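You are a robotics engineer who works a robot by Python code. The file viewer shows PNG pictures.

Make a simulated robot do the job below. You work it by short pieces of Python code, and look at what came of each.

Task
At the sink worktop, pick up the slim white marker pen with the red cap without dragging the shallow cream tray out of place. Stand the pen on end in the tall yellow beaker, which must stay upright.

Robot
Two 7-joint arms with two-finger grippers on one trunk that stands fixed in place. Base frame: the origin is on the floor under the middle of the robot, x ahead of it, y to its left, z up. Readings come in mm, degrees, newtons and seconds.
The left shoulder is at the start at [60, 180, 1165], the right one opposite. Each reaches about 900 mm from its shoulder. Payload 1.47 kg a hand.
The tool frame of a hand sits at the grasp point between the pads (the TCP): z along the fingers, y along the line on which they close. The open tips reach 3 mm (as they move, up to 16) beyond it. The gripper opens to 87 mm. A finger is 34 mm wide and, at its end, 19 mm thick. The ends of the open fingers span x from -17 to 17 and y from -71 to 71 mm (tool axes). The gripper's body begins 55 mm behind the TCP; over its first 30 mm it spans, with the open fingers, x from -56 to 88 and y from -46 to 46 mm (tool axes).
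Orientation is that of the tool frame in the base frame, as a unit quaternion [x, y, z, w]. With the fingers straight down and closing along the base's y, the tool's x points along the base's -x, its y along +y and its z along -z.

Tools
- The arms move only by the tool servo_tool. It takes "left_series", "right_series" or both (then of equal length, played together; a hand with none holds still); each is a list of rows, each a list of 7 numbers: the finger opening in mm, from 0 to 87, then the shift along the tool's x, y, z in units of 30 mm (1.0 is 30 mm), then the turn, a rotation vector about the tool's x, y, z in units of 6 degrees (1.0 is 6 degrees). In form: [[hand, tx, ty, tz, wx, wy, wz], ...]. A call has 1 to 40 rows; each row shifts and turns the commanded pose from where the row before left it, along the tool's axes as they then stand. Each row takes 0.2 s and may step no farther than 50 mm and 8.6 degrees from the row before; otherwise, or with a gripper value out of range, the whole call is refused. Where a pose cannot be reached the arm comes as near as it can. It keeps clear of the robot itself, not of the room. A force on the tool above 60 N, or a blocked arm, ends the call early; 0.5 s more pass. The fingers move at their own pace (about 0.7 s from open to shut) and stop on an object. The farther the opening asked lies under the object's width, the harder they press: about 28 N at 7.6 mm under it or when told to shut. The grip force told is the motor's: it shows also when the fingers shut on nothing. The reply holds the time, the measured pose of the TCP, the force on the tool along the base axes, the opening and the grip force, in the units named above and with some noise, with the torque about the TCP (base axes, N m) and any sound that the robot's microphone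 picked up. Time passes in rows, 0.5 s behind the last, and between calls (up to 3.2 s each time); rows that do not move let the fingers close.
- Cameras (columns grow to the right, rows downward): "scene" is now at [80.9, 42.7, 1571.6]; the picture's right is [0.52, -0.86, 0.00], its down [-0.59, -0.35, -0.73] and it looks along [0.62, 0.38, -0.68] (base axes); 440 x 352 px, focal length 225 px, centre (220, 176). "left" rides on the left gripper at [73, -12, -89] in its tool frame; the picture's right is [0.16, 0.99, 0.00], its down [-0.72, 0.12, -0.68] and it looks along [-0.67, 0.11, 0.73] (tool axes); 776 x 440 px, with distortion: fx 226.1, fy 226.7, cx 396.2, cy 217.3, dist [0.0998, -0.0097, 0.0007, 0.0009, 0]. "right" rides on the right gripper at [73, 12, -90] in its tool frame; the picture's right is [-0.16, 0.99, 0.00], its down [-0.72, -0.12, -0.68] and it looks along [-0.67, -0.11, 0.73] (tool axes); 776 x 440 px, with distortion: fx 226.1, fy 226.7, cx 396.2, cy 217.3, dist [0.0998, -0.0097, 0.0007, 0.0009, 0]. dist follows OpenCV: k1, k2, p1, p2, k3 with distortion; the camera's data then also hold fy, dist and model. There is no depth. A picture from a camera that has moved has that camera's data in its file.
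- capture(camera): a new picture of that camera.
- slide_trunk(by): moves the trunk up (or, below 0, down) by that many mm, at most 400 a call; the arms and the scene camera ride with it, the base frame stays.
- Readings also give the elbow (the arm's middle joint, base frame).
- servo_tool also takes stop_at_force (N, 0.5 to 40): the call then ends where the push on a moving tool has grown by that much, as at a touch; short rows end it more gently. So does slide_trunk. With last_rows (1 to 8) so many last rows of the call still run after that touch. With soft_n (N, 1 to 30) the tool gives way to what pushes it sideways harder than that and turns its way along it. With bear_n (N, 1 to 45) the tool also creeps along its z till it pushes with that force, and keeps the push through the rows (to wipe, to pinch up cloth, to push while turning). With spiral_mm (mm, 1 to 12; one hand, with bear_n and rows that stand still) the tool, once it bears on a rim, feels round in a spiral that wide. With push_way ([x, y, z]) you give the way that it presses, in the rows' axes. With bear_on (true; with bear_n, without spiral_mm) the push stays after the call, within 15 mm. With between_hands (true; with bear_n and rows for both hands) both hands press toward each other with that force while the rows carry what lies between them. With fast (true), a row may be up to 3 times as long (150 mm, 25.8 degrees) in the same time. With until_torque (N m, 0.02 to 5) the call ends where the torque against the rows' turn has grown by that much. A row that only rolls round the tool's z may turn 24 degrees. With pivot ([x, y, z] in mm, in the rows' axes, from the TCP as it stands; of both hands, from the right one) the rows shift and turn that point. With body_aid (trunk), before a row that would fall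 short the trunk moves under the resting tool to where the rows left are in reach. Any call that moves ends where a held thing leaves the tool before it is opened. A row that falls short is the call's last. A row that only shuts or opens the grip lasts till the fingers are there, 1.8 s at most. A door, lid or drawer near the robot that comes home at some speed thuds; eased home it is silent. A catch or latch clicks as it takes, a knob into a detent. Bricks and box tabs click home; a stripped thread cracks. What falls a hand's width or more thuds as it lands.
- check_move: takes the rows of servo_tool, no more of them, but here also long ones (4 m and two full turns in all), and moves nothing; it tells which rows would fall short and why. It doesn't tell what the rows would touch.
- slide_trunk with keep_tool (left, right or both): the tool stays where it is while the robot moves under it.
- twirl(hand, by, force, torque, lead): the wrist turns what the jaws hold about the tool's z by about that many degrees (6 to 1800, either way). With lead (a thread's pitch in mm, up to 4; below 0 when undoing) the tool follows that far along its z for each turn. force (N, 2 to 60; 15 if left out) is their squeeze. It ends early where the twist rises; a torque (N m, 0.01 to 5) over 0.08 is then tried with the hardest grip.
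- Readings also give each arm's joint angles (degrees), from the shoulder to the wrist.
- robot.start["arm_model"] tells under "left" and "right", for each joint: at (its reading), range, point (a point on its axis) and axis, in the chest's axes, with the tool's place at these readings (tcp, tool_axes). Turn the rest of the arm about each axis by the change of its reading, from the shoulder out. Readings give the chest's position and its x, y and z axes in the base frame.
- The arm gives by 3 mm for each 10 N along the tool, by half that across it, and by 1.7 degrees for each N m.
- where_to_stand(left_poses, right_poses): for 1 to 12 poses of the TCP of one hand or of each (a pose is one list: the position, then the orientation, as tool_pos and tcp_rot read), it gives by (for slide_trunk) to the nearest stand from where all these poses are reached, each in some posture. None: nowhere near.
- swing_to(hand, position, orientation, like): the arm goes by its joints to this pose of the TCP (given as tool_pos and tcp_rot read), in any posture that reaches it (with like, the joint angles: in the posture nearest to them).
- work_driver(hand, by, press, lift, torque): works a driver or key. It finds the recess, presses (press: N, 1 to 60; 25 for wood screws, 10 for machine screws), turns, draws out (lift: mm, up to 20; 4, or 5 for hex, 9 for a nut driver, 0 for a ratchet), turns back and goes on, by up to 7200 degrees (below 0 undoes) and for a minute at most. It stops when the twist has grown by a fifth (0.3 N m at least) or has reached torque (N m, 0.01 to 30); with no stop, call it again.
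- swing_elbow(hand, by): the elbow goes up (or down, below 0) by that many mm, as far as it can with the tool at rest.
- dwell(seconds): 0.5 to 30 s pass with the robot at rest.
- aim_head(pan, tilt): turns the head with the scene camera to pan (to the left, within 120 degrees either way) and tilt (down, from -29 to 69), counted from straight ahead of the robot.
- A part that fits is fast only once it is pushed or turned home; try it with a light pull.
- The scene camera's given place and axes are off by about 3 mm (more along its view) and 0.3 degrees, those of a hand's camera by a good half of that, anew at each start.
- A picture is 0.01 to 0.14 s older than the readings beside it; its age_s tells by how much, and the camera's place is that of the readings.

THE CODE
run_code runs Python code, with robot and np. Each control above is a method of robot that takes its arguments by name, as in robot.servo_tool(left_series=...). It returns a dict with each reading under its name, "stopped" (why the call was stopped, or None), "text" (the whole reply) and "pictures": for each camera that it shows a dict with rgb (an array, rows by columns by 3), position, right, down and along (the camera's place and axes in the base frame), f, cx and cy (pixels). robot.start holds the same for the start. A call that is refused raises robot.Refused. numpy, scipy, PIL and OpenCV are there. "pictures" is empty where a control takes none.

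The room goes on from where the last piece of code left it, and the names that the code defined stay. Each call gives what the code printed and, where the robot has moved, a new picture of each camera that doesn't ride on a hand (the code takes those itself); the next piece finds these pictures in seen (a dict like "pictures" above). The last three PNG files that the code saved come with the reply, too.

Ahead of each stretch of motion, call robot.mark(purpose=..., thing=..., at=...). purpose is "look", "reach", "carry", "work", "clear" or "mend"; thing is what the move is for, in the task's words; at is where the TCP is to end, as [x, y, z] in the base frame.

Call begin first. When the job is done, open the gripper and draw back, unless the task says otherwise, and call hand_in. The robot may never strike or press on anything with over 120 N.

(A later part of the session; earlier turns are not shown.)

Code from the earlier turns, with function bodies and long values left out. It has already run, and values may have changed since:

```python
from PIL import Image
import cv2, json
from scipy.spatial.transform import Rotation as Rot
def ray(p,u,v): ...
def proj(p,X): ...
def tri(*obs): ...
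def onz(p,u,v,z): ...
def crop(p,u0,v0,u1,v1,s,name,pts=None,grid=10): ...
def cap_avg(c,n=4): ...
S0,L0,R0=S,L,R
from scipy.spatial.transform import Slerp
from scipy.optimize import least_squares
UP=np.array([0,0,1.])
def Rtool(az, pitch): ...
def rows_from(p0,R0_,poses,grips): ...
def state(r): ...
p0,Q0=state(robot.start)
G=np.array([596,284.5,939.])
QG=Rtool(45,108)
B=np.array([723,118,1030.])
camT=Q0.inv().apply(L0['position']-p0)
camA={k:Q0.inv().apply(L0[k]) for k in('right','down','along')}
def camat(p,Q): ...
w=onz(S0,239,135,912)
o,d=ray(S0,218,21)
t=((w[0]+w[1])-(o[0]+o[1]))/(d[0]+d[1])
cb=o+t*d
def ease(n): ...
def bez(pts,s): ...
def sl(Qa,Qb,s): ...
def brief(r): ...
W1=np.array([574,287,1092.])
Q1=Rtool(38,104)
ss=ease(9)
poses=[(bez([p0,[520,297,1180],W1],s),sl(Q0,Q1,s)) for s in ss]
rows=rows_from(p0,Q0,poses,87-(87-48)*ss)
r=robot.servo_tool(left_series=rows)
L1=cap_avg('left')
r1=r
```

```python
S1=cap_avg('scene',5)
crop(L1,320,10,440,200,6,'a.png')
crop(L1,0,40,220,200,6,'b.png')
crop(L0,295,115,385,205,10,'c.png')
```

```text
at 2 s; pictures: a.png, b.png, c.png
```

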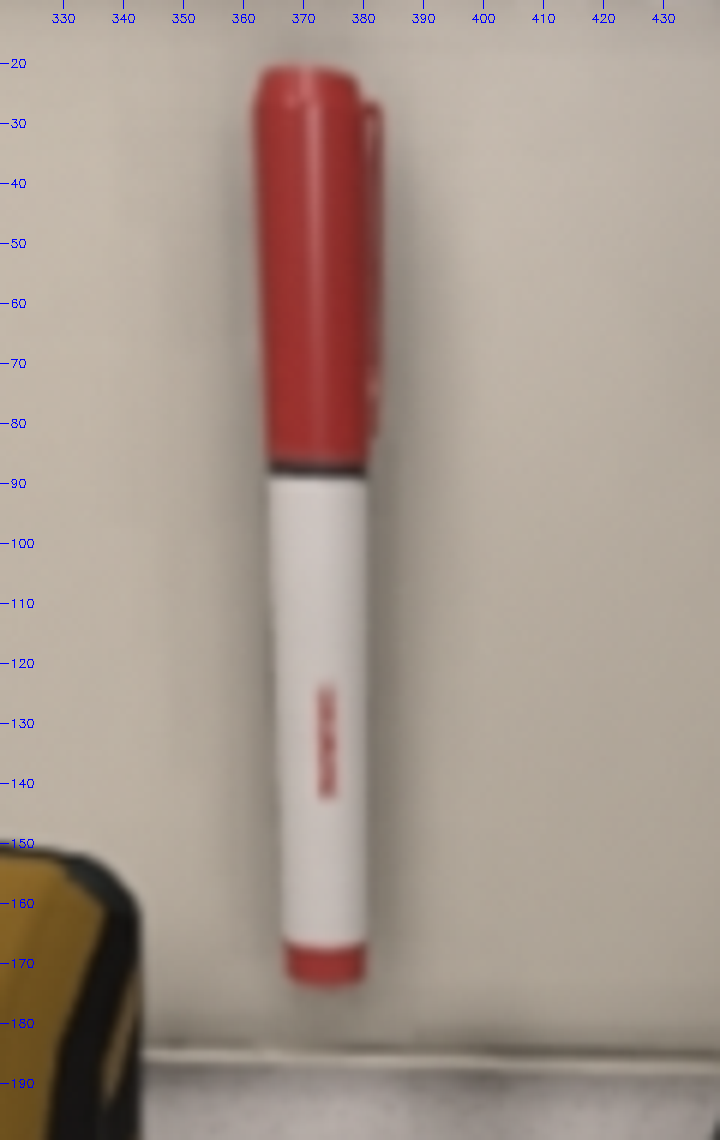

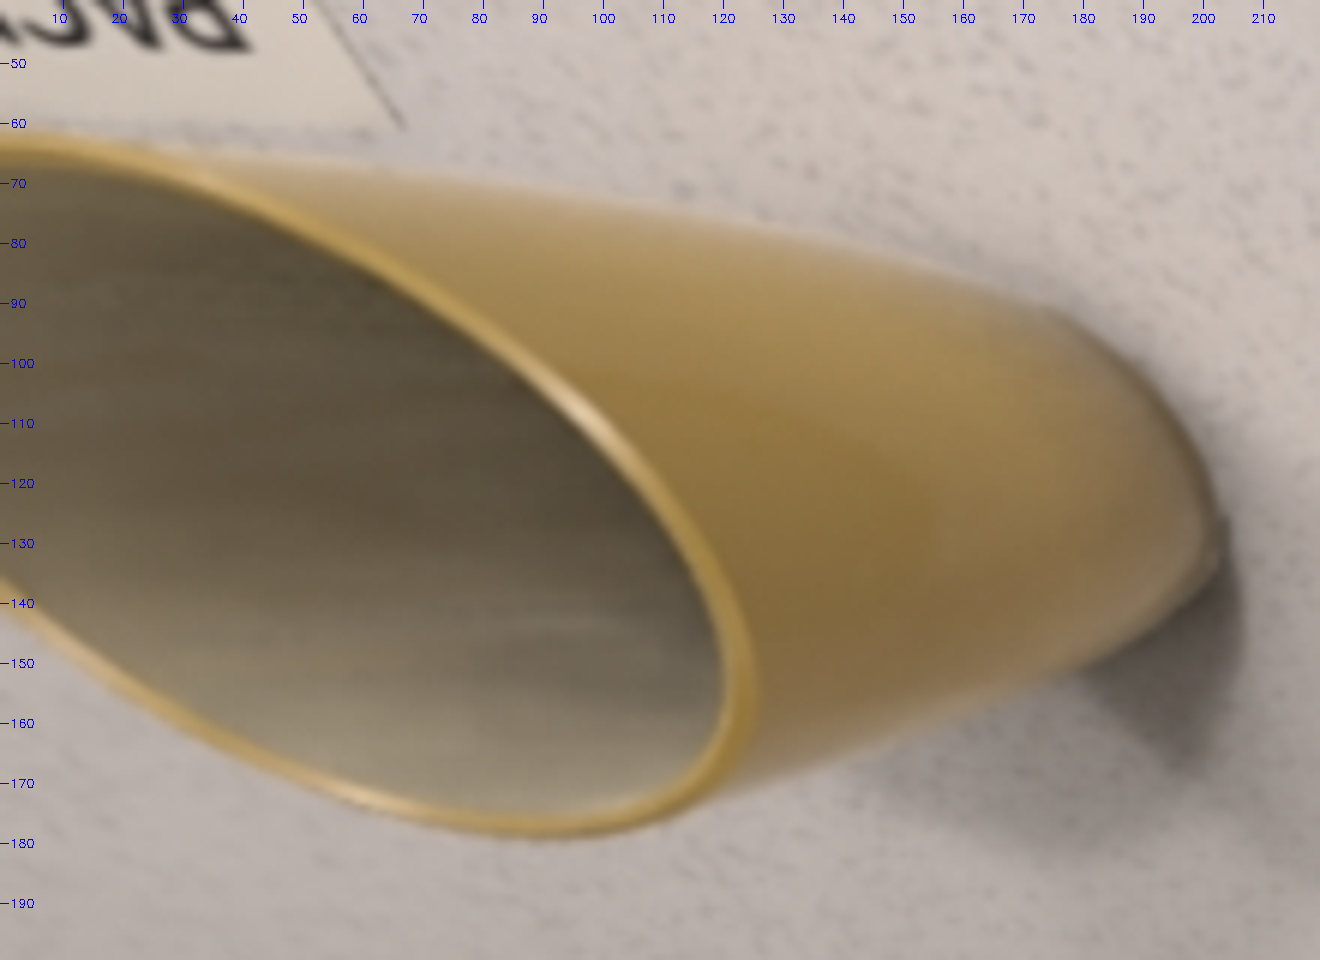

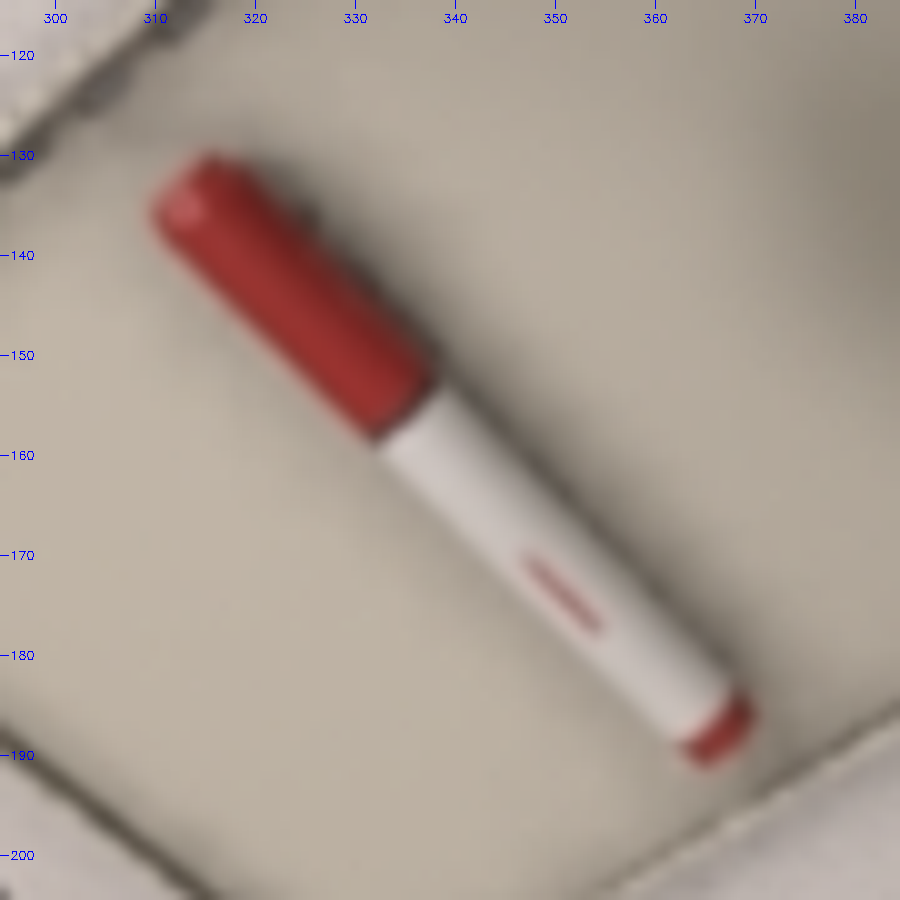

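```python
print('label L0-L1',tri((L0,351,174),(L1,374,133.3)))
print('label L1-R',tri((R0,656.4,122.3),(L1,374,133.3)))
print('label all',tri((L0,351,174),(R0,656.4,122.3),(L1,374,133.3)))
print('ring top',tri((L0,335.4,155.9),(L1,372.5,87.7)))
print('butt ring top',tri((L0,365.6,187),(L1,373.7,167.3)))
print('cap end',tri((L0,312.7,132.8),(L1,371,20.7)))
print('card corner',tri((S0,307.6+1.3,199.8+.6),(L1,66.7,60.5)))
print('drain',tri((L0,1204/2-.25,109/2-.25),(L1,1181/2-.25,406/2-.25)))
for z in(924,926,928):
    a=onz(L1,371,20.7,z);b=onz(L1,373.8,171.3,z)
    print(z,a.round(1),b.round(1),np.linalg.norm(b-a),np.degrees(np.arctan2(*(b-a)[[1,0]])),
      'dia',np.linalg.norm(onz(L1,364.5,95,z)-onz(L1,380.6,95,z)),np.linalg.norm(onz(L1,366.7,160,z)-onz(L1,380.5,160,z)),np.linalg.norm(onz(L1,362,35,z)-onz(L1,380.3,35,z)))
def px(x,y,u0,v0,s): return (u0+x/s-.5,v0+y/s-.5)
rimL=[px(x,y,0,40,6) for x,y in[(20,146),(200,180),(400,275),(580,410),(700,560),(738,680),(700,780),(550,826),(365,797),(200,728),(50,632)]]
rimS=[px(x,y,270,160,20) for x,y in[(420,490),(530,511),(620,485),(668,400),(610,290),(500,243),(390,233),(290,270),(256,340),(290,410),(340,452)]]
def res(q):
    out=[np.linalg.norm(onz(L1,u,v,q[2])[:2]-q[:2])-q[3] for u,v in rimL]
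    out+=[np.linalg.norm(onz(S0,u+1.3,v+.6,q[2])[:2]-q[:2])-q[3] for u,v in rimS]
    return out
f=least_squares(res,[723,118,1007,36]);print('rim',f.x,np.round(f.fun,1))
baseL=[px(x,y,0,40,6) for x,y in[(1060,315),(1130,370),(1190,450),(1220,520),(1215,565)]]
for z in(908,912,916): print(z,[round(np.linalg.norm(onz(L1,u,v,z)[:2]-f.x[:2]),1) for u,v in baseL])
# far wall of tray
for z in(925,930,935,940):
    a=onz(L1,375,185.7,z);b=onz(L0,370,195.3,z);c=onz(R0,670,142.5,z);print('far rim',z,[(round((q[0]+q[1])/2**.5,1)) for q in(a,b,c)])
```

```text
label L0-L1 (array([582. , 266.1, 924.7]), [0.5, 0.5])
label L1-R (array([579.4, 266.3, 934.8]), [1.3, 1.3])
label all (array([578.9, 266.8, 932.8]), [2.1, 1.4, 2.1])
ring top (array([552.8, 236.2, 918.3]), [0.6, 0.6])
butt ring top (array([611.9, 294.3, 917.8]), [0.1, 0.1])
cap end (array([517.4, 200.9, 918.6]), [0.7, 0.7])
card corner (array([746.1,  41.6, 909.2]), [1.4, 1.4])
drain (array([371.1, 721.9, 727.2]), [0.4, 0.4])
924 [517.7 201.1 924. ] [613.8 296.7 924. ] 135.54863267007374 44.83709514497534 dia 16.650634744153532 16.489261046201985 16.73506523767821
926 [517.8 201.5 926. ] [613.3 296.3 926. ] 134.55523851345902 44.83709514497536 dia 16.528607373364586 16.36841633351454 16.612419101821406
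928 [518.  201.8 928. ] [612.7 296.  928. ] 133.56184435684438 44.83709514497534 dia 16.406580002575577 16.247571620827134 16.489772965964413
rim [ 726.92195575  115.95186462 1005.88966103   35.58279549] [-1.5 -1.9 -2.4 -2.4 -2.4 -2.  -1.2 -0.3  0.6  1.   1.1  1.8  2.8  1.4
 -1.1 -0.1 -1.4 -0.5  1.3  2.9  2.5  2. ]
908 [np.float64(23.2), np.float64(21.6), np.float64(21.0), np.float64(23.3), np.float64(24.6)]
912 [np.float64(24.8), np.float64(24.1), np.float64(23.9), np.float64(25.6), np.float64(26.2)]
916 [np.float64(26.6), np.float64(26.7), np.float64(26.7), np.float64(28.1), np.float64(28.0)]
far rim 925 [np.float64(662.1), np.float64(658.1), np.float64(659.0)]
far rim 930 [np.float64(660.2), np.float64(655.4), np.float64(652.8)]
far rim 935 [np.float64(658.2), np.float64(652.7), np.float64(646.6)]
far rim 940 [np.float64(656.3), np.float64(650.0), np.float64(640.4)]
at 2 s; pictures: none, as the robot has not moved
```

```python
p1,Q1m=state(r1)
print(Q1m.inv().apply(L1['position']-p1),{k:Q1m.inv().apply(L1[k]).round(4) for k in camA})
D=np.array([1,1,0])/2**.5;T=np.array([1,-1,0])/2**.5
def rect(p,z,t0=-150,t1=650,s0=400,s1=1000,res=0.6):
    t,s=np.meshgrid(np.arange(t0,t1,res),np.arange(s1,s0,-res))
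    X=t[...,None]*T+s[...,None]*D+z*UP
    Y=X.reshape(-1,3)-p['position'];c=np.stack([Y@p['right'],Y@p['down'],Y@p['along']],1)
    x=c[:,0]/c[:,2];y=c[:,1]/c[:,2];r2=x*x+y*y
    if 'dist' in p:
        k1,k2,a,b,_=p['dist'];g=1+k1*r2+k2*r2*r2
        x,y=x*g+2*a*x*y+b*(r2+2*x*x),y*g+a*(r2+2*y*y)+2*b*x*y
    u=p['cx']+p['f']*x;v=p['cy']+p.get('fy',p['f'])*y
    bad=(c[:,2]<10)|(r2>5);u[bad]=-10
    return cv2.remap(p['rgb'],u.reshape(t.shape).astype('f4'),v.reshape(t.shape).astype('f4'),cv2.INTER_CUBIC)
for n,p in(('a',L0),('b',L1),('c',R0)): Image.fromarray(rect(p,912)).save(n+'.png')
```

```text
[ 73.60496272 -12.15255572 -88.85738491] {'right': array([ 1.603e-01,  9.870e-01, -4.000e-04]), 'down': array([-0.7255,  0.1176, -0.6781]), 'along': array([-0.6692,  0.1091,  0.735 ])}
at 2 s; pictures: a.png, b.png, c.png
```

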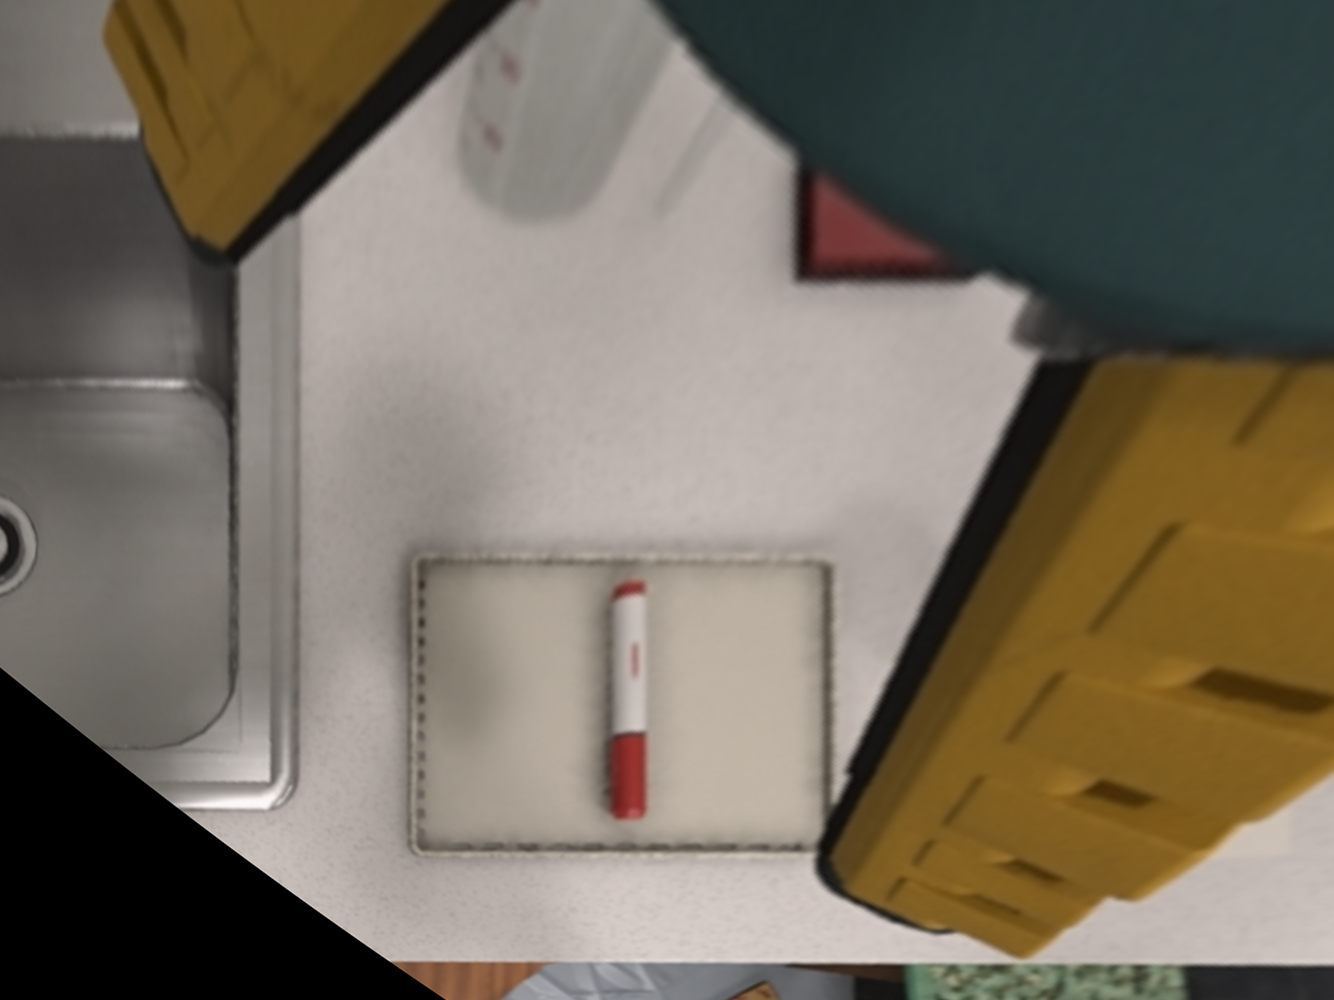

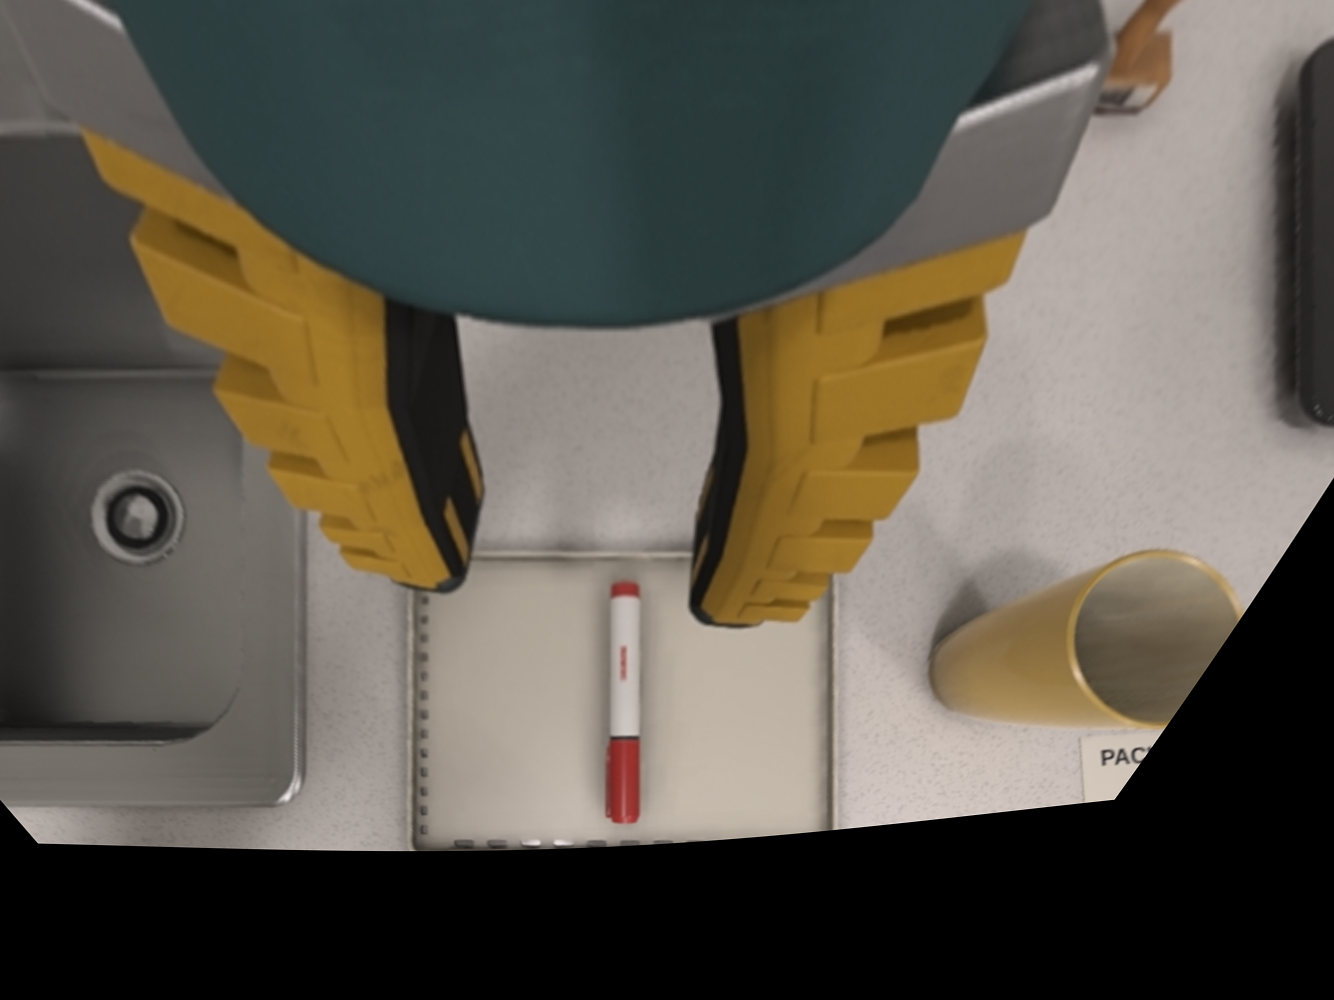

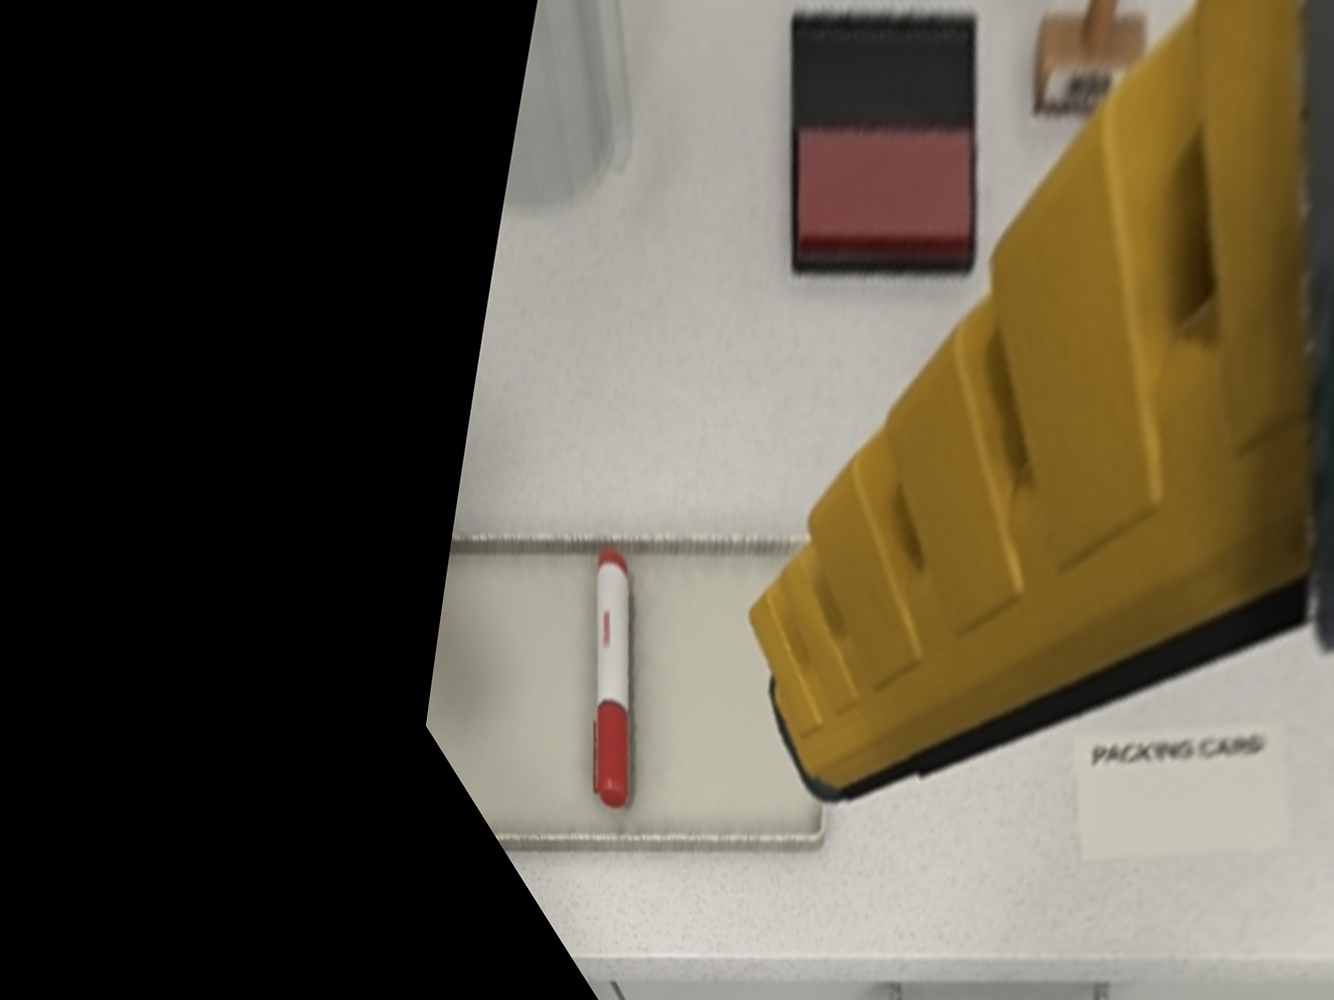

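```python
def hp(a):
    g=cv2.cvtColor(a,cv2.COLOR_RGB2GRAY).astype('f4');return cv2.GaussianBlur(g,(0,0),1.8)-cv2.GaussianBlur(g,(0,0),6)
cams={'L0':L0,'L1':L1,'R0':R0,'S':S0}
RI={k:hp(rect(cams[k],912)) for k in('L0','L1','R0')}
def w3(x,y,z=912): return (-150+x*.6)*T+(1000-y*.6)*D+z*UP
matches=[]
for a,b in(('L0','L1'),('L0','R0'),('L1','R0')):
    for y in range(300,930,30):
        for x in range(120,1280,30):
            h=24;m=12
            t=RI[a][y-h:y+h,x-h:x+h];s=RI[b][y-h-m:y+h+m,x-h-m:x+h+m]
            if t.std()<.3 or np.abs(t).max()>7 or np.abs(s[m:-m,m:-m]).max()>7 or s.std()<.3: continue
            c=cv2.matchTemplate(s,t,cv2.TM_CCOEFF_NORMED);_,mx,_,(i,j)=cv2.minMaxLoc(c)
            if mx>.6 and 0<i<2*m and 0<j<2*m:
                di=.5*(c[j,i-1]-c[j,i+1])/(c[j,i-1]-2*c[j,i]+c[j,i+1]);dj=.5*(c[j-1,i]-c[j+1,i])/(c[j-1,i]-2*c[j,i]+c[j+1,i])
                matches.append((a,b,x,y,i+di-m,j+dj-m,mx))
for m in matches: print(m[0],m[1],m[2],m[3],np.round(m[4:],2))
```

```text
L0 L1 510 390 [ 6.61 -5.23  0.66]
L0 L1 540 390 [ 6.49 -4.77  0.65]
L0 L1 570 390 [ 6.72 -4.29  0.7 ]
L0 L1 600 390 [ 6.37 -4.62  0.69]
L0 L1 630 390 [ 5.4  -4.21  0.64]
L0 L1 120 420 [6.75 8.58 0.63]
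L0 L1 510 420 [ 6.17 -4.95  0.67]
L0 L1 540 420 [ 6.76 -4.63  0.71]
L0 L1 570 420 [ 7.39 -4.96  0.7 ]
L0 L1 600 420 [ 6.77 -4.54  0.7 ]
L0 L1 630 420 [ 5.92 -4.48  0.72]
L0 L1 660 420 [ 5.85 -4.44  0.75]
L0 L1 540 450 [ 6.9  -4.74  0.69]
L0 L1 570 450 [ 7.34 -5.26  0.77]
L0 L1 600 450 [ 6.83 -5.17  0.73]
L0 L1 630 450 [ 5.94 -4.84  0.65]
L0 L1 660 450 [ 5.9  -4.46  0.73]
L0 L1 570 480 [ 5.95 -5.08  0.64]
L0 L1 600 480 [ 6.09 -4.99  0.61]
L0 L1 630 480 [ 5.57 -5.49  0.67]
L0 L1 540 510 [ 6.63 -4.49  0.64]
L0 L1 570 510 [ 5.6  -4.69  0.69]
L0 L1 600 510 [ 6.26 -4.81  0.68]
L0 L1 630 510 [ 6.19 -5.64  0.76]
L0 L1 510 600 [  8.43 -11.24   0.75]
L0 L1 360 630 [ 6.63 -4.2   0.79]
L0 L1 570 630 [3.86 9.37 0.68]
L0 L1 360 660 [ 6.57 -4.38  0.84]
L0 L1 330 690 [ 6.77 -4.32  0.91]
L0 L1 360 690 [ 6.31 -4.28  0.84]
L0 L1 570 690 [3.77 3.97 0.65]
L0 L1 360 720 [ 6.41 -4.34  0.84]
L0 L1 570 720 [0.94 7.34 0.74]
L0 L1 360 750 [ 6.46 -4.2   0.83]
L0 L1 570 750 [1.01 7.72 0.68]
L0 L1 360 780 [ 6.29 -3.98  0.83]
L0 L1 570 780 [5.04 8.82 0.69]
L0 L1 330 810 [ 6.54 -4.12  0.92]
L0 L1 360 810 [ 6.39 -4.05  0.88]
L0 L1 540 810 [ 6.16 10.5   0.85]
L0 R0 540 300 [-0.6  -8.98  0.76]
L0 R0 570 300 [-0.48 -9.1   0.71]
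L0 R0 600 300 [-0.12 -8.82  0.68]
L0 R0 630 300 [-0.92 -8.71  0.73]
L0 R0 660 300 [ 0.11 -8.51  0.78]
L0 R0 690 300 [ 0.12 -7.93  0.74]
L0 R0 720 300 [-0.11 -7.84  0.65]
L0 R0 540 330 [-0.47 -9.76  0.71]
L0 R0 570 330 [-0.29 -8.29  0.71]
L0 R0 600 330 [-0.98 -7.19  0.74]
L0 R0 630 330 [-0.24 -8.4   0.72]
L0 R0 660 330 [ 0.44 -8.75  0.82]
L0 R0 690 330 [ 0.4  -8.67  0.71]
L0 R0 780 330 [ 0.73 -8.88  0.63]
L0 R0 810 330 [-0.2  -7.35  0.69]
L0 R0 840 330 [-0.39 -8.03  0.72]
L0 R0 870 330 [ 0.39 -8.56  0.71]
L0 R0 900 330 [ 0.47 -7.62  0.69]
L0 R0 540 360 [-0.16 -8.31  0.78]
L0 R0 570 360 [-0.64 -7.56  0.79]
L0 R0 600 360 [-1.09 -7.02  0.74]
L0 R0 630 360 [-0.42 -7.43  0.69]
L0 R0 660 360 [ 0.68 -8.3   0.7 ]
L0 R0 690 360 [ 0.3  -8.04  0.69]
L0 R0 720 360 [-0.02 -7.19  0.66]
L0 R0 750 360 [ 0.82 -8.08  0.71]
L0 R0 780 360 [ 0.66 -7.24  0.74]
L0 R0 810 360 [ 0.13 -6.78  0.73]
L0 R0 840 360 [-1.01 -6.46  0.61]
L0 R0 870 360 [ 0.93 -7.77  0.61]
L0 R0 540 390 [-0.6  -7.84  0.74]
L0 R0 570 390 [-0.3  -7.94  0.81]
L0 R0 600 390 [-0.19 -7.65  0.79]
L0 R0 630 390 [-0.58 -6.88  0.78]
L0 R0 660 390 [-0.05 -7.53  0.74]
L0 R0 690 390 [ 0.18 -7.92  0.82]
L0 R0 720 390 [ 0.71 -7.71  0.76]
L0 R0 750 390 [ 0.22 -7.46  0.7 ]
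L0 R0 780 390 [ 0.2  -6.46  0.74]
L0 R0 810 390 [ 0.03 -7.29  0.79]
L0 R0 840 390 [-0.26 -6.84  0.74]
L0 R0 510 420 [-0.28 -8.38  0.61]
L0 R0 540 420 [-0.54 -7.62  0.72]
L0 R0 570 420 [ 0.19 -7.7   0.69]
L0 R0 600 420 [ 0.08 -7.48  0.7 ]
L0 R0 630 420 [ 0.07 -7.6   0.79]
L0 R0 660 420 [ 0.05 -7.36  0.8 ]
L0 R0 690 420 [ 0.44 -7.42  0.8 ]
L0 R0 720 420 [ 0.68 -7.04  0.8 ]
L0 R0 750 420 [ 0.09 -7.04  0.73]
L0 R0 780 420 [ 0.69 -7.42  0.72]
L0 R0 810 420 [ 0.03 -7.49  0.78]
L0 R0 510 450 [-0.97 -7.26  0.63]
L0 R0 540 450 [-0.37 -7.4   0.67]
L0 R0 570 450 [ 0.27 -8.02  0.75]
L0 R0 600 450 [ 0.09 -8.01  0.68]
L0 R0 630 450 [-0.06 -7.54  0.65]
L0 R0 660 450 [ 0.2  -7.17  0.8 ]
L0 R0 690 450 [-0.05 -6.94  0.83]
L0 R0 720 450 [-0.06 -7.11  0.85]
L0 R0 750 450 [ 0.22 -7.6   0.82]
L0 R0 780 450 [ 0.56 -7.49  0.75]
L0 R0 570 480 [-0.86 -7.3   0.7 ]
L0 R0 630 480 [-0.3  -7.2   0.69]
L0 R0 660 480 [-0.12 -6.94  0.78]
L0 R0 690 480 [ 0.11 -7.06  0.83]
L0 R0 720 480 [ 0.55 -7.41  0.84]
L0 R0 750 480 [ 0.81 -6.84  0.83]
L0 R0 780 480 [ 0.88 -7.15  0.81]
L0 R0 480 600 [10.13 -4.04  0.64]
L0 R0 540 600 [ 4.75 -4.01  0.66]
L0 R0 1260 870 [-0.74 -6.92  0.84]
L0 R0 600 900 [ 1.88 -5.79  0.92]
L0 R0 630 900 [ 1.93 -5.73  0.93]
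L0 R0 660 900 [ 2.2  -5.69  0.91]
L0 R0 690 900 [ 2.15 -5.8   0.91]
L0 R0 720 900 [ 2.06 -5.82  0.9 ]
L0 R0 750 900 [ 2.11 -5.75  0.88]
L0 R0 780 900 [ 2.06 -6.04  0.85]
L0 R0 1230 900 [-0.68 -6.55  0.82]
L0 R0 1260 900 [-0.1  -6.54  0.85]
L1 R0 540 390 [-7.24 -3.05  0.79]
L1 R0 570 390 [-7.1  -3.51  0.76]
L1 R0 600 390 [-6.71 -3.1   0.81]
L1 R0 630 390 [-6.19 -2.74  0.82]
L1 R0 660 390 [-6.08 -2.97  0.83]
L1 R0 540 420 [-7.21 -2.81  0.84]
L1 R0 570 420 [-7.18 -3.01  0.81]
L1 R0 600 420 [-6.58 -2.99  0.83]
L1 R0 630 420 [-6.34 -2.87  0.86]
L1 R0 660 420 [-6.19 -2.89  0.84]
L1 R0 540 450 [-6.73 -2.99  0.82]
L1 R0 570 450 [-6.68 -3.1   0.82]
L1 R0 600 450 [-6.52 -3.1   0.8 ]
L1 R0 630 450 [-6.17 -2.6   0.73]
L1 R0 660 450 [-5.65 -2.58  0.77]
L1 R0 540 480 [-6.26 -3.19  0.77]
L1 R0 570 480 [-5.99 -2.53  0.79]
L1 R0 600 480 [-5.74 -2.34  0.78]
L1 R0 630 480 [-5.89 -1.91  0.79]
L1 R0 660 480 [-5.9  -1.78  0.78]
at 2 s; pictures: none, as the robot has not moved
```

```python
med={k:np.median([m[4:6] for m in matches if m[:2]==k],0) for k in set(m[:2] for m in matches)}
good=[m for m in matches if np.linalg.norm(np.array(m[4:6])-med[m[:2]])<3.2]
obs=[(a,proj(cams[a],w3(x,y))[0],b,proj(cams[b],w3(x+dx,y+dy))[0]) for a,b,x,y,dx,dy,_ in good]
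RA=np.array([ray(cams[a],*u)[1] for a,u,b,v in obs]);RB=np.array([ray(cams[b],*v)[1] for a,u,b,v in obs])
names=['L0','L1','R0','S']
ia=np.array([names.index(o[0]) for o in obs]);ib=np.array([names.index(o[2]) for o in obs])
def adj(p,e):
    c=dict(p);c['position']=p['position']+e[:3];Q=Rot.from_rotvec(np.radians(e[3:6]))
    for k in camA:c[k]=Q.apply(p[k])
    return c
feats=[[('L0',351,174),('L1',374,133.3),('R0',656.4,122.3),('S',235.7,201)],
 [('S',731/3-.33,484/3-.33),('L0',768/2-.25,506/2-.25),('R0',1260/2-.25,456/2-.25)],
 [('S',796/3-.33,475/3-.33),('R0',1149/2-.25,509/2-.25)],[('S',706/3-.33,430/3-.33),('R0',1325/2-.25,510/2-.25)],
 [('S',307.6,199.8),('L1',66.7,60.5),('R0',*proj(R0,w3(1075,734))[0])],
 [('S',209.7,236),('L0',361.5,67)],[('S',200.8,196.3),('L0',425,161.5)],[('S',260,186),('L0',331.5,217.5)],
 [('L0',1204/2-.25,109/2-.25),('L1',1181/2-.25,406/2-.25)]]
def resid(q):
    E=q[:24].reshape(4,6);z=q[24];C={n:adj(cams[n],E[i]) for i,n in enumerate(names)}
    O=np.array([C[n]['position'] for n in names])
    da=Rot.from_rotvec(np.radians(E[ia,3:])).apply(RA);db=Rot.from_rotvec(np.radians(E[ib,3:])).apply(RB)
    A=O[ia]+da*((z-O[ia,2])/da[:,2])[:,None];Bq=O[ib]+db*((z-O[ib,2])/db[:,2])[:,None]
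    out=list(((A-Bq)[:,:2]/0.5).ravel())
    for ft in feats:
        M_=np.zeros((3,3));b_=np.zeros(3)
        for n,u,v in ft:
            o,d=ray(C[n],u,v);M=(np.eye(3)-np.outer(d,d))*(0.15 if n=='S' else 1);M_+=M;b_+=M@o
        X=np.linalg.solve(M_,b_)
        for n,u,v in ft: out+=list((proj(C[n],X)[0]-[u,v])/0.7)
    b=q[25:]
    out+=[(np.linalg.norm(onz(C['L1'],u,v,b[2])[:2]-b[:2])-b[3])/.4 for u,v in rimL]
    out+=[(np.linalg.norm(onz(C['S'],u,v,b[2])[:2]-b[:2])-b[3]-b[4])/1.5 for u,v in rimS]+[b[4]/2]
    sg=np.array([[1.8]*3+[.17]*3]*3+[[3.5]*3+[.3]*3])
    return np.array(out+list((E/sg).ravel()))
f=least_squares(resid,np.r_[np.zeros(24),912,725,116,1006,35,0],diff_step=None,x_scale=1.,loss='soft_l1')
E=f.x[:24].reshape(4,6);print(E.round(2),f.x[24:].round(1),np.sqrt(np.diag(np.linalg.inv(f.jac.T@f.jac)))[24:].round(1))
C={n:adj(cams[n],E[i]) for i,n in enumerate(names)}
X,_=tri(*[(C[n],u,v) for n,u,v in feats[0][:3]]);print('label',X,_)
z=X[2]-8.3
a=onz(C['L1'],371,20.7,z);b=onz(C['L1'],373.8,171.3,z);print(a,b,np.linalg.norm(b-a),b@D)
for z in(916,920,925,930):
    print('far rim',z,[round(q@D,1) for q in(onz(C['L1'],375,185.7,z),onz(C['L0'],370,195.3,z),onz(C['R0'],670,142.5,z))])
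```

```text
[[ 2.43 -0.07  0.4   0.13 -0.02  0.11]
 [-1.07  1.31 -0.12  0.05 -0.04  0.04]
 [-1.18 -0.58  0.02 -0.19 -0.11 -0.15]
 [ 2.01 -1.87 -1.17 -0.24 -0.07 -0.03]] [ 910.2  727.6  117.  1006.    34.8    1.6] [2.3 3.1 2.  2.8 0.5 0.6]
label [580.3 267.6 931.1] [0.1, 0.1, 0.1]
[516.7124861  202.49988264 922.8       ] [613.17236175 298.52110969 922.8       ] 136.10504639647573 644.6646360185737
far rim 916 [np.float64(666.1), np.float64(666.0), np.float64(667.8)]
far rim 920 [np.float64(664.5), np.float64(663.8), np.float64(662.9)]
far rim 925 [np.float64(662.6), np.float64(661.1), np.float64(656.7)]
far rim 930 [np.float64(660.6), np.float64(658.4), np.float64(650.6)]
at 2 s; pictures: none, as the robot has not moved
```

```python
crop(L1,300,135,520,285,6,'a.png',pts=proj(L1,[p1+Q1m.apply([x,y,z]) for y in(-25,25) for x in(-17,0,17) for z in(0,13)]))
crop(S1,205,130,265,185,16,'b.png',pts=proj(C['S'],[p1+Q1m.apply([x,y,z]) for y in(-25,25) for x in(-17,17) for z in(13,)]))
```

```text
at 2 s; pictures: a.png, b.png
```

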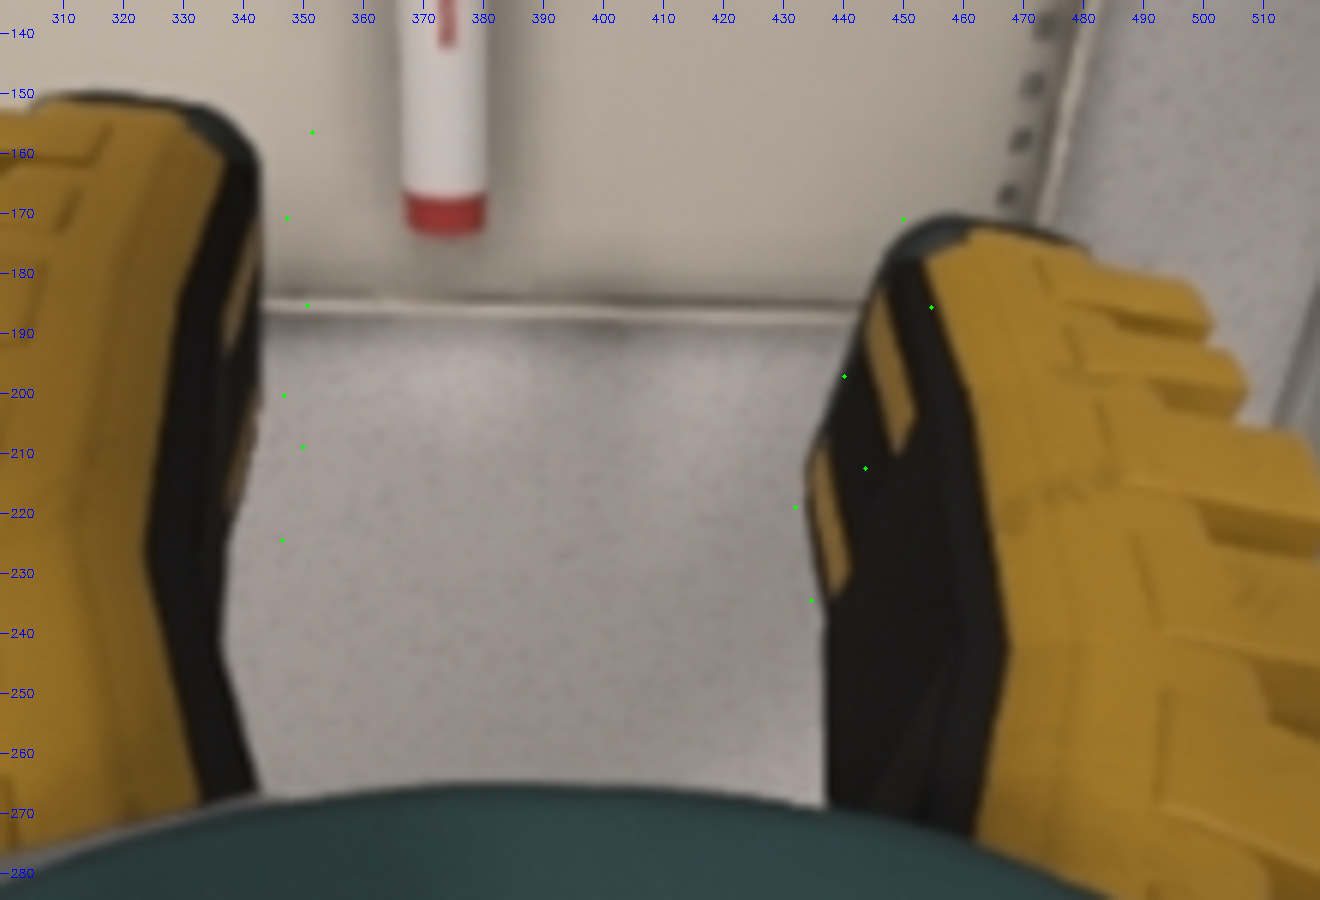

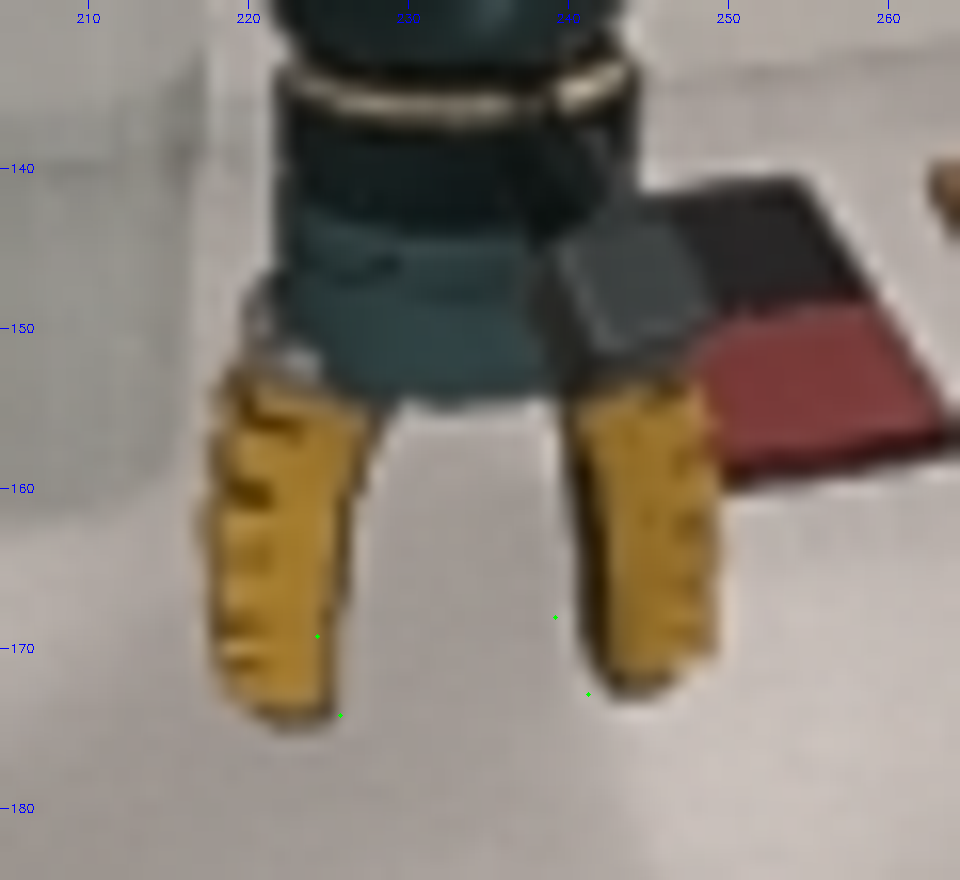

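```python
capE,butt=a.copy(),b.copy();dpen=(butt-capE)/np.linalg.norm(butt-capE)
azp=np.degrees(np.arctan2(dpen[1],dpen[0]));QG=Rtool(azp,100)
Pg=butt-21*dpen;G=Pg-11.5*QG.apply([0,0,1]);print(azp,G)
W2=G+[0,0,14]
ss=ease(9)
poses=[(bez([p1,W2+[0,0,80],W2],s),sl(Q1m,QG,s*1.25)) for s in ss]
rows=rows_from(p1,Q1m,poses,[44,40,36]+[36]*6)
robot.mark(purpose='reach',thing='slim white marker pen with the red cap',at=G.round().tolist())
r=robot.servo_tool(left_series=rows);brief(r);r2=r
L2=cap_avg('left');p2,Q2=state(r2)
print(Q2.inv().apply(L2['position']-p2))
crop(L2,280,0,520,260,4,'a.png',pts=proj(adj(L2,E[1]),[butt,Pg,X]),grid=20)
```

```text
44.8694278604841 [599.70459182 285.11458408 934.12528916]
{'stopped': None, 'clock': 4.5, 'left_tool_pos': [599.7, 286.5, 946.8], 'left_tcp_rot': [-0.381, 0.921, -0.032, -0.082], 'left_ft_force': [0.6, -0.1, 0.8], 'left_moment': [-0.01, -0.02, 0.01], 'left_grip_width': 37.7, 'left_finger_force': 4.7, 'left_joint angles': [9.6, 49.3, -5.6, 81.8, -12.5, 53.9, 40.6], 'left_elbow': [357.3, 300.4, 1343.9], 'chest position': [30.5, 0.1, 1165.3]}
[ 74.82959117 -11.66117864 -90.02249273]
at 5 s; pictures: scene, a.png
```

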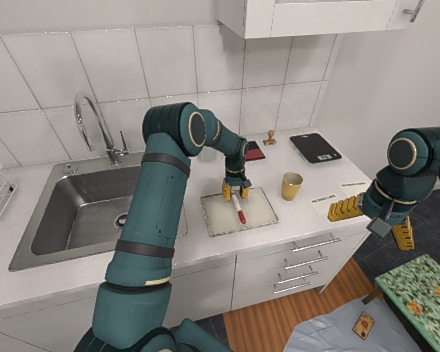

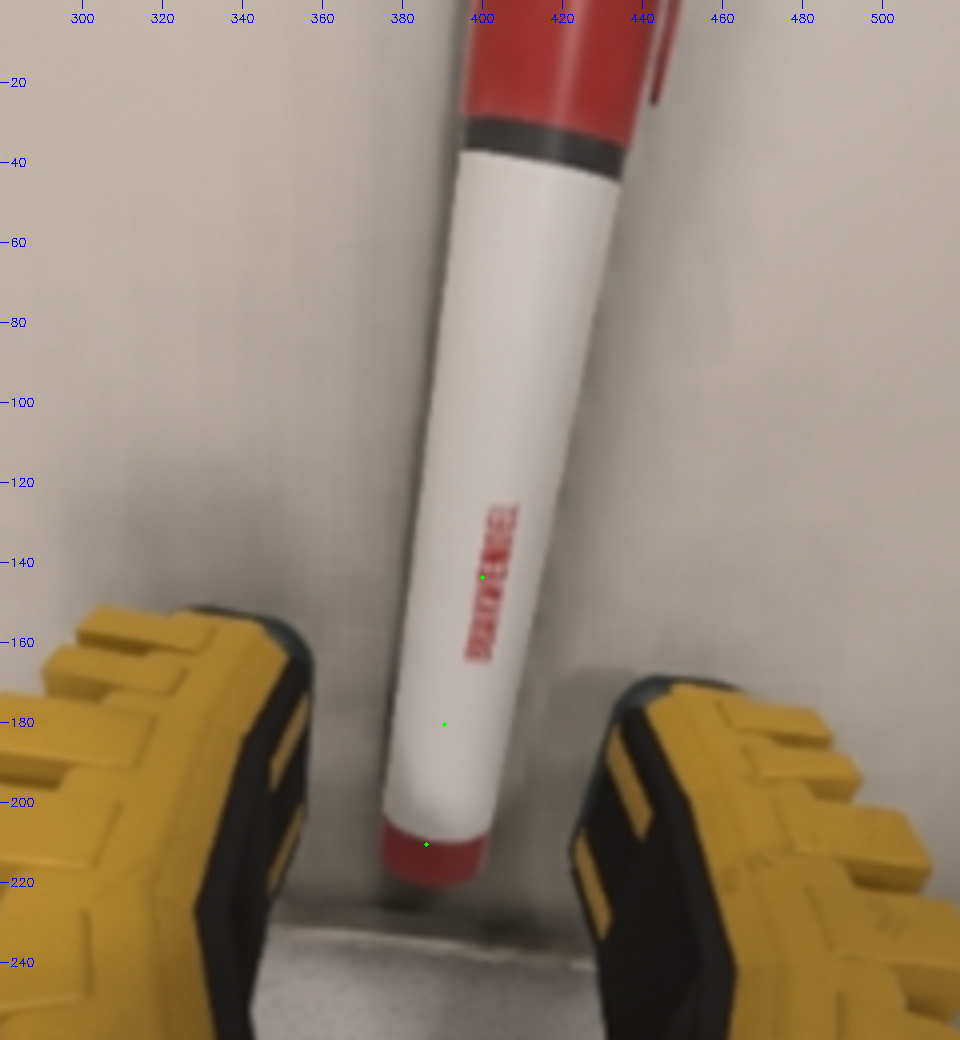

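```python
for i in range(3):
    rc=robot.capture(camera='left');print({k:v for k,v in rc.items() if k in('clock','left_tool_pos','left_tcp_rot','left_grip_width')},rc['pictures']['left']['position'])
C2=adj(L2,E[1])
for n,u1,u2 in(('ring',(372.5,89),(414.7,39.2)),('buttring',(373.7,167.3),(388.5,209.3)),('label',(374,133.3),(402,146))):
    print(n,tri((C['L1'],*u1),(C2,*u2)))
for z in(927,929,931,933,935):
    print(z,np.linalg.norm(onz(C['L1'],372.5,89,z)-onz(C['L1'],373.7,167.3,z)).round(2),np.linalg.norm(onz(C2,414.7,39.2,z)-onz(C2,388.5,209.3,z)).round(2))
for u in((414.7,41),(389.5,203)): print(Q2.inv().apply(onz(C2,*u,922.8)-p2))
```

```text
{} [ 567.2  237.1 1048.5]
{} [ 567.2  237.1 1048.5]
{} [ 567.2  237.1 1048.5]
ring (array([552.2, 238.5, 927.6]), [0.2, 0.2])
buttring (array([606.6, 292.7, 935.4]), [0.2, 0.2])
label (array([579.2, 267.1, 938.6]), [0.1, 0.1])
927 79.52 81.76
929 78.93 80.42
931 78.34 79.07
933 77.76 77.72
935 77.17 76.38
[61.91681388  0.14592251 35.39787734]
[-16.19932353   0.3529401   21.4954076 ]
at 5 s; pictures: none, as the robot has not moved
```

```python
robot.mark(purpose='reach',thing='slim white marker pen with the red cap',at=G.round().tolist())
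poses=[(p2-[0,0,d],Q2) for d in(4.8,9.3,12,13)]
r=robot.servo_tool(left_series=rows_from(p2,Q2,poses,[36]*4),stop_at_force=3);brief(r);print(r['text'][-300:])
p3,Q3=state(r)
lift=2.2 if r['stopped'] else 0
poses=[(p3+[0,0,lift],Q3)]*3
r=robot.servo_tool(left_series=rows_from(p3,Q3,poses,[24,0,0]));brief(r);r3=r
L3=cap_avg('left');p3,Q3=state(r)
crop(L3,280,0,520,260,4,'a.png',grid=20)
```

```text
{'stopped': None, 'clock': 5.7, 'left_tool_pos': [599.0, 285.2, 934.1], 'left_tcp_rot': [-0.381, 0.921, -0.032, -0.082], 'left_ft_force': [0.9, -0.7, -0.1], 'left_moment': [-0.02, -0.02, 0.01], 'left_grip_width': 37.7, 'left_finger_force': 4.4, 'left_joint angles': [10.0, 50.5, -5.7, 81.8, -12.5, 52.6, 40.4], 'left_elbow': [359.6, 305.3, 1336.6], 'chest position': [30.2, -0.0, 1165.3]}
23.1, 63.0, 36.7]
right_elbow: [197.7, -250.6, 1497.9]
left joints allow a turn about the tool's z of: [240.0, -170.0]
trunk travel left (down, up): [-164.0, 66.0]
chest position: [30.2, -0.0, 1165.3]
chest axes: [[1.0, 0.0, 0.0001], [0.0, 1.0, 0.0], [-0.0001, 0.0, 1.0]]
head pan, tilt: [31.0, 43.2]
{'stopped': None, 'clock': 7.0, 'left_tool_pos': [599.3, 286.0, 936.4], 'left_tcp_rot': [-0.381, 0.921, -0.032, -0.082], 'left_ft_force': [-1.4, 0.2, 4.3], 'left_moment': [0.0, 0.03, -0.02], 'left_grip_width': 1.1, 'left_finger_force': 29.9, 'left_joint angles': [9.9, 50.4, -5.7, 81.6, -12.5, 52.9, 40.4], 'left_elbow': [357.2, 301.6, 1335.4], 'chest position': [29.9, -0.1, 1165.4]}
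at 7 s; pictures: scene, a.png
```

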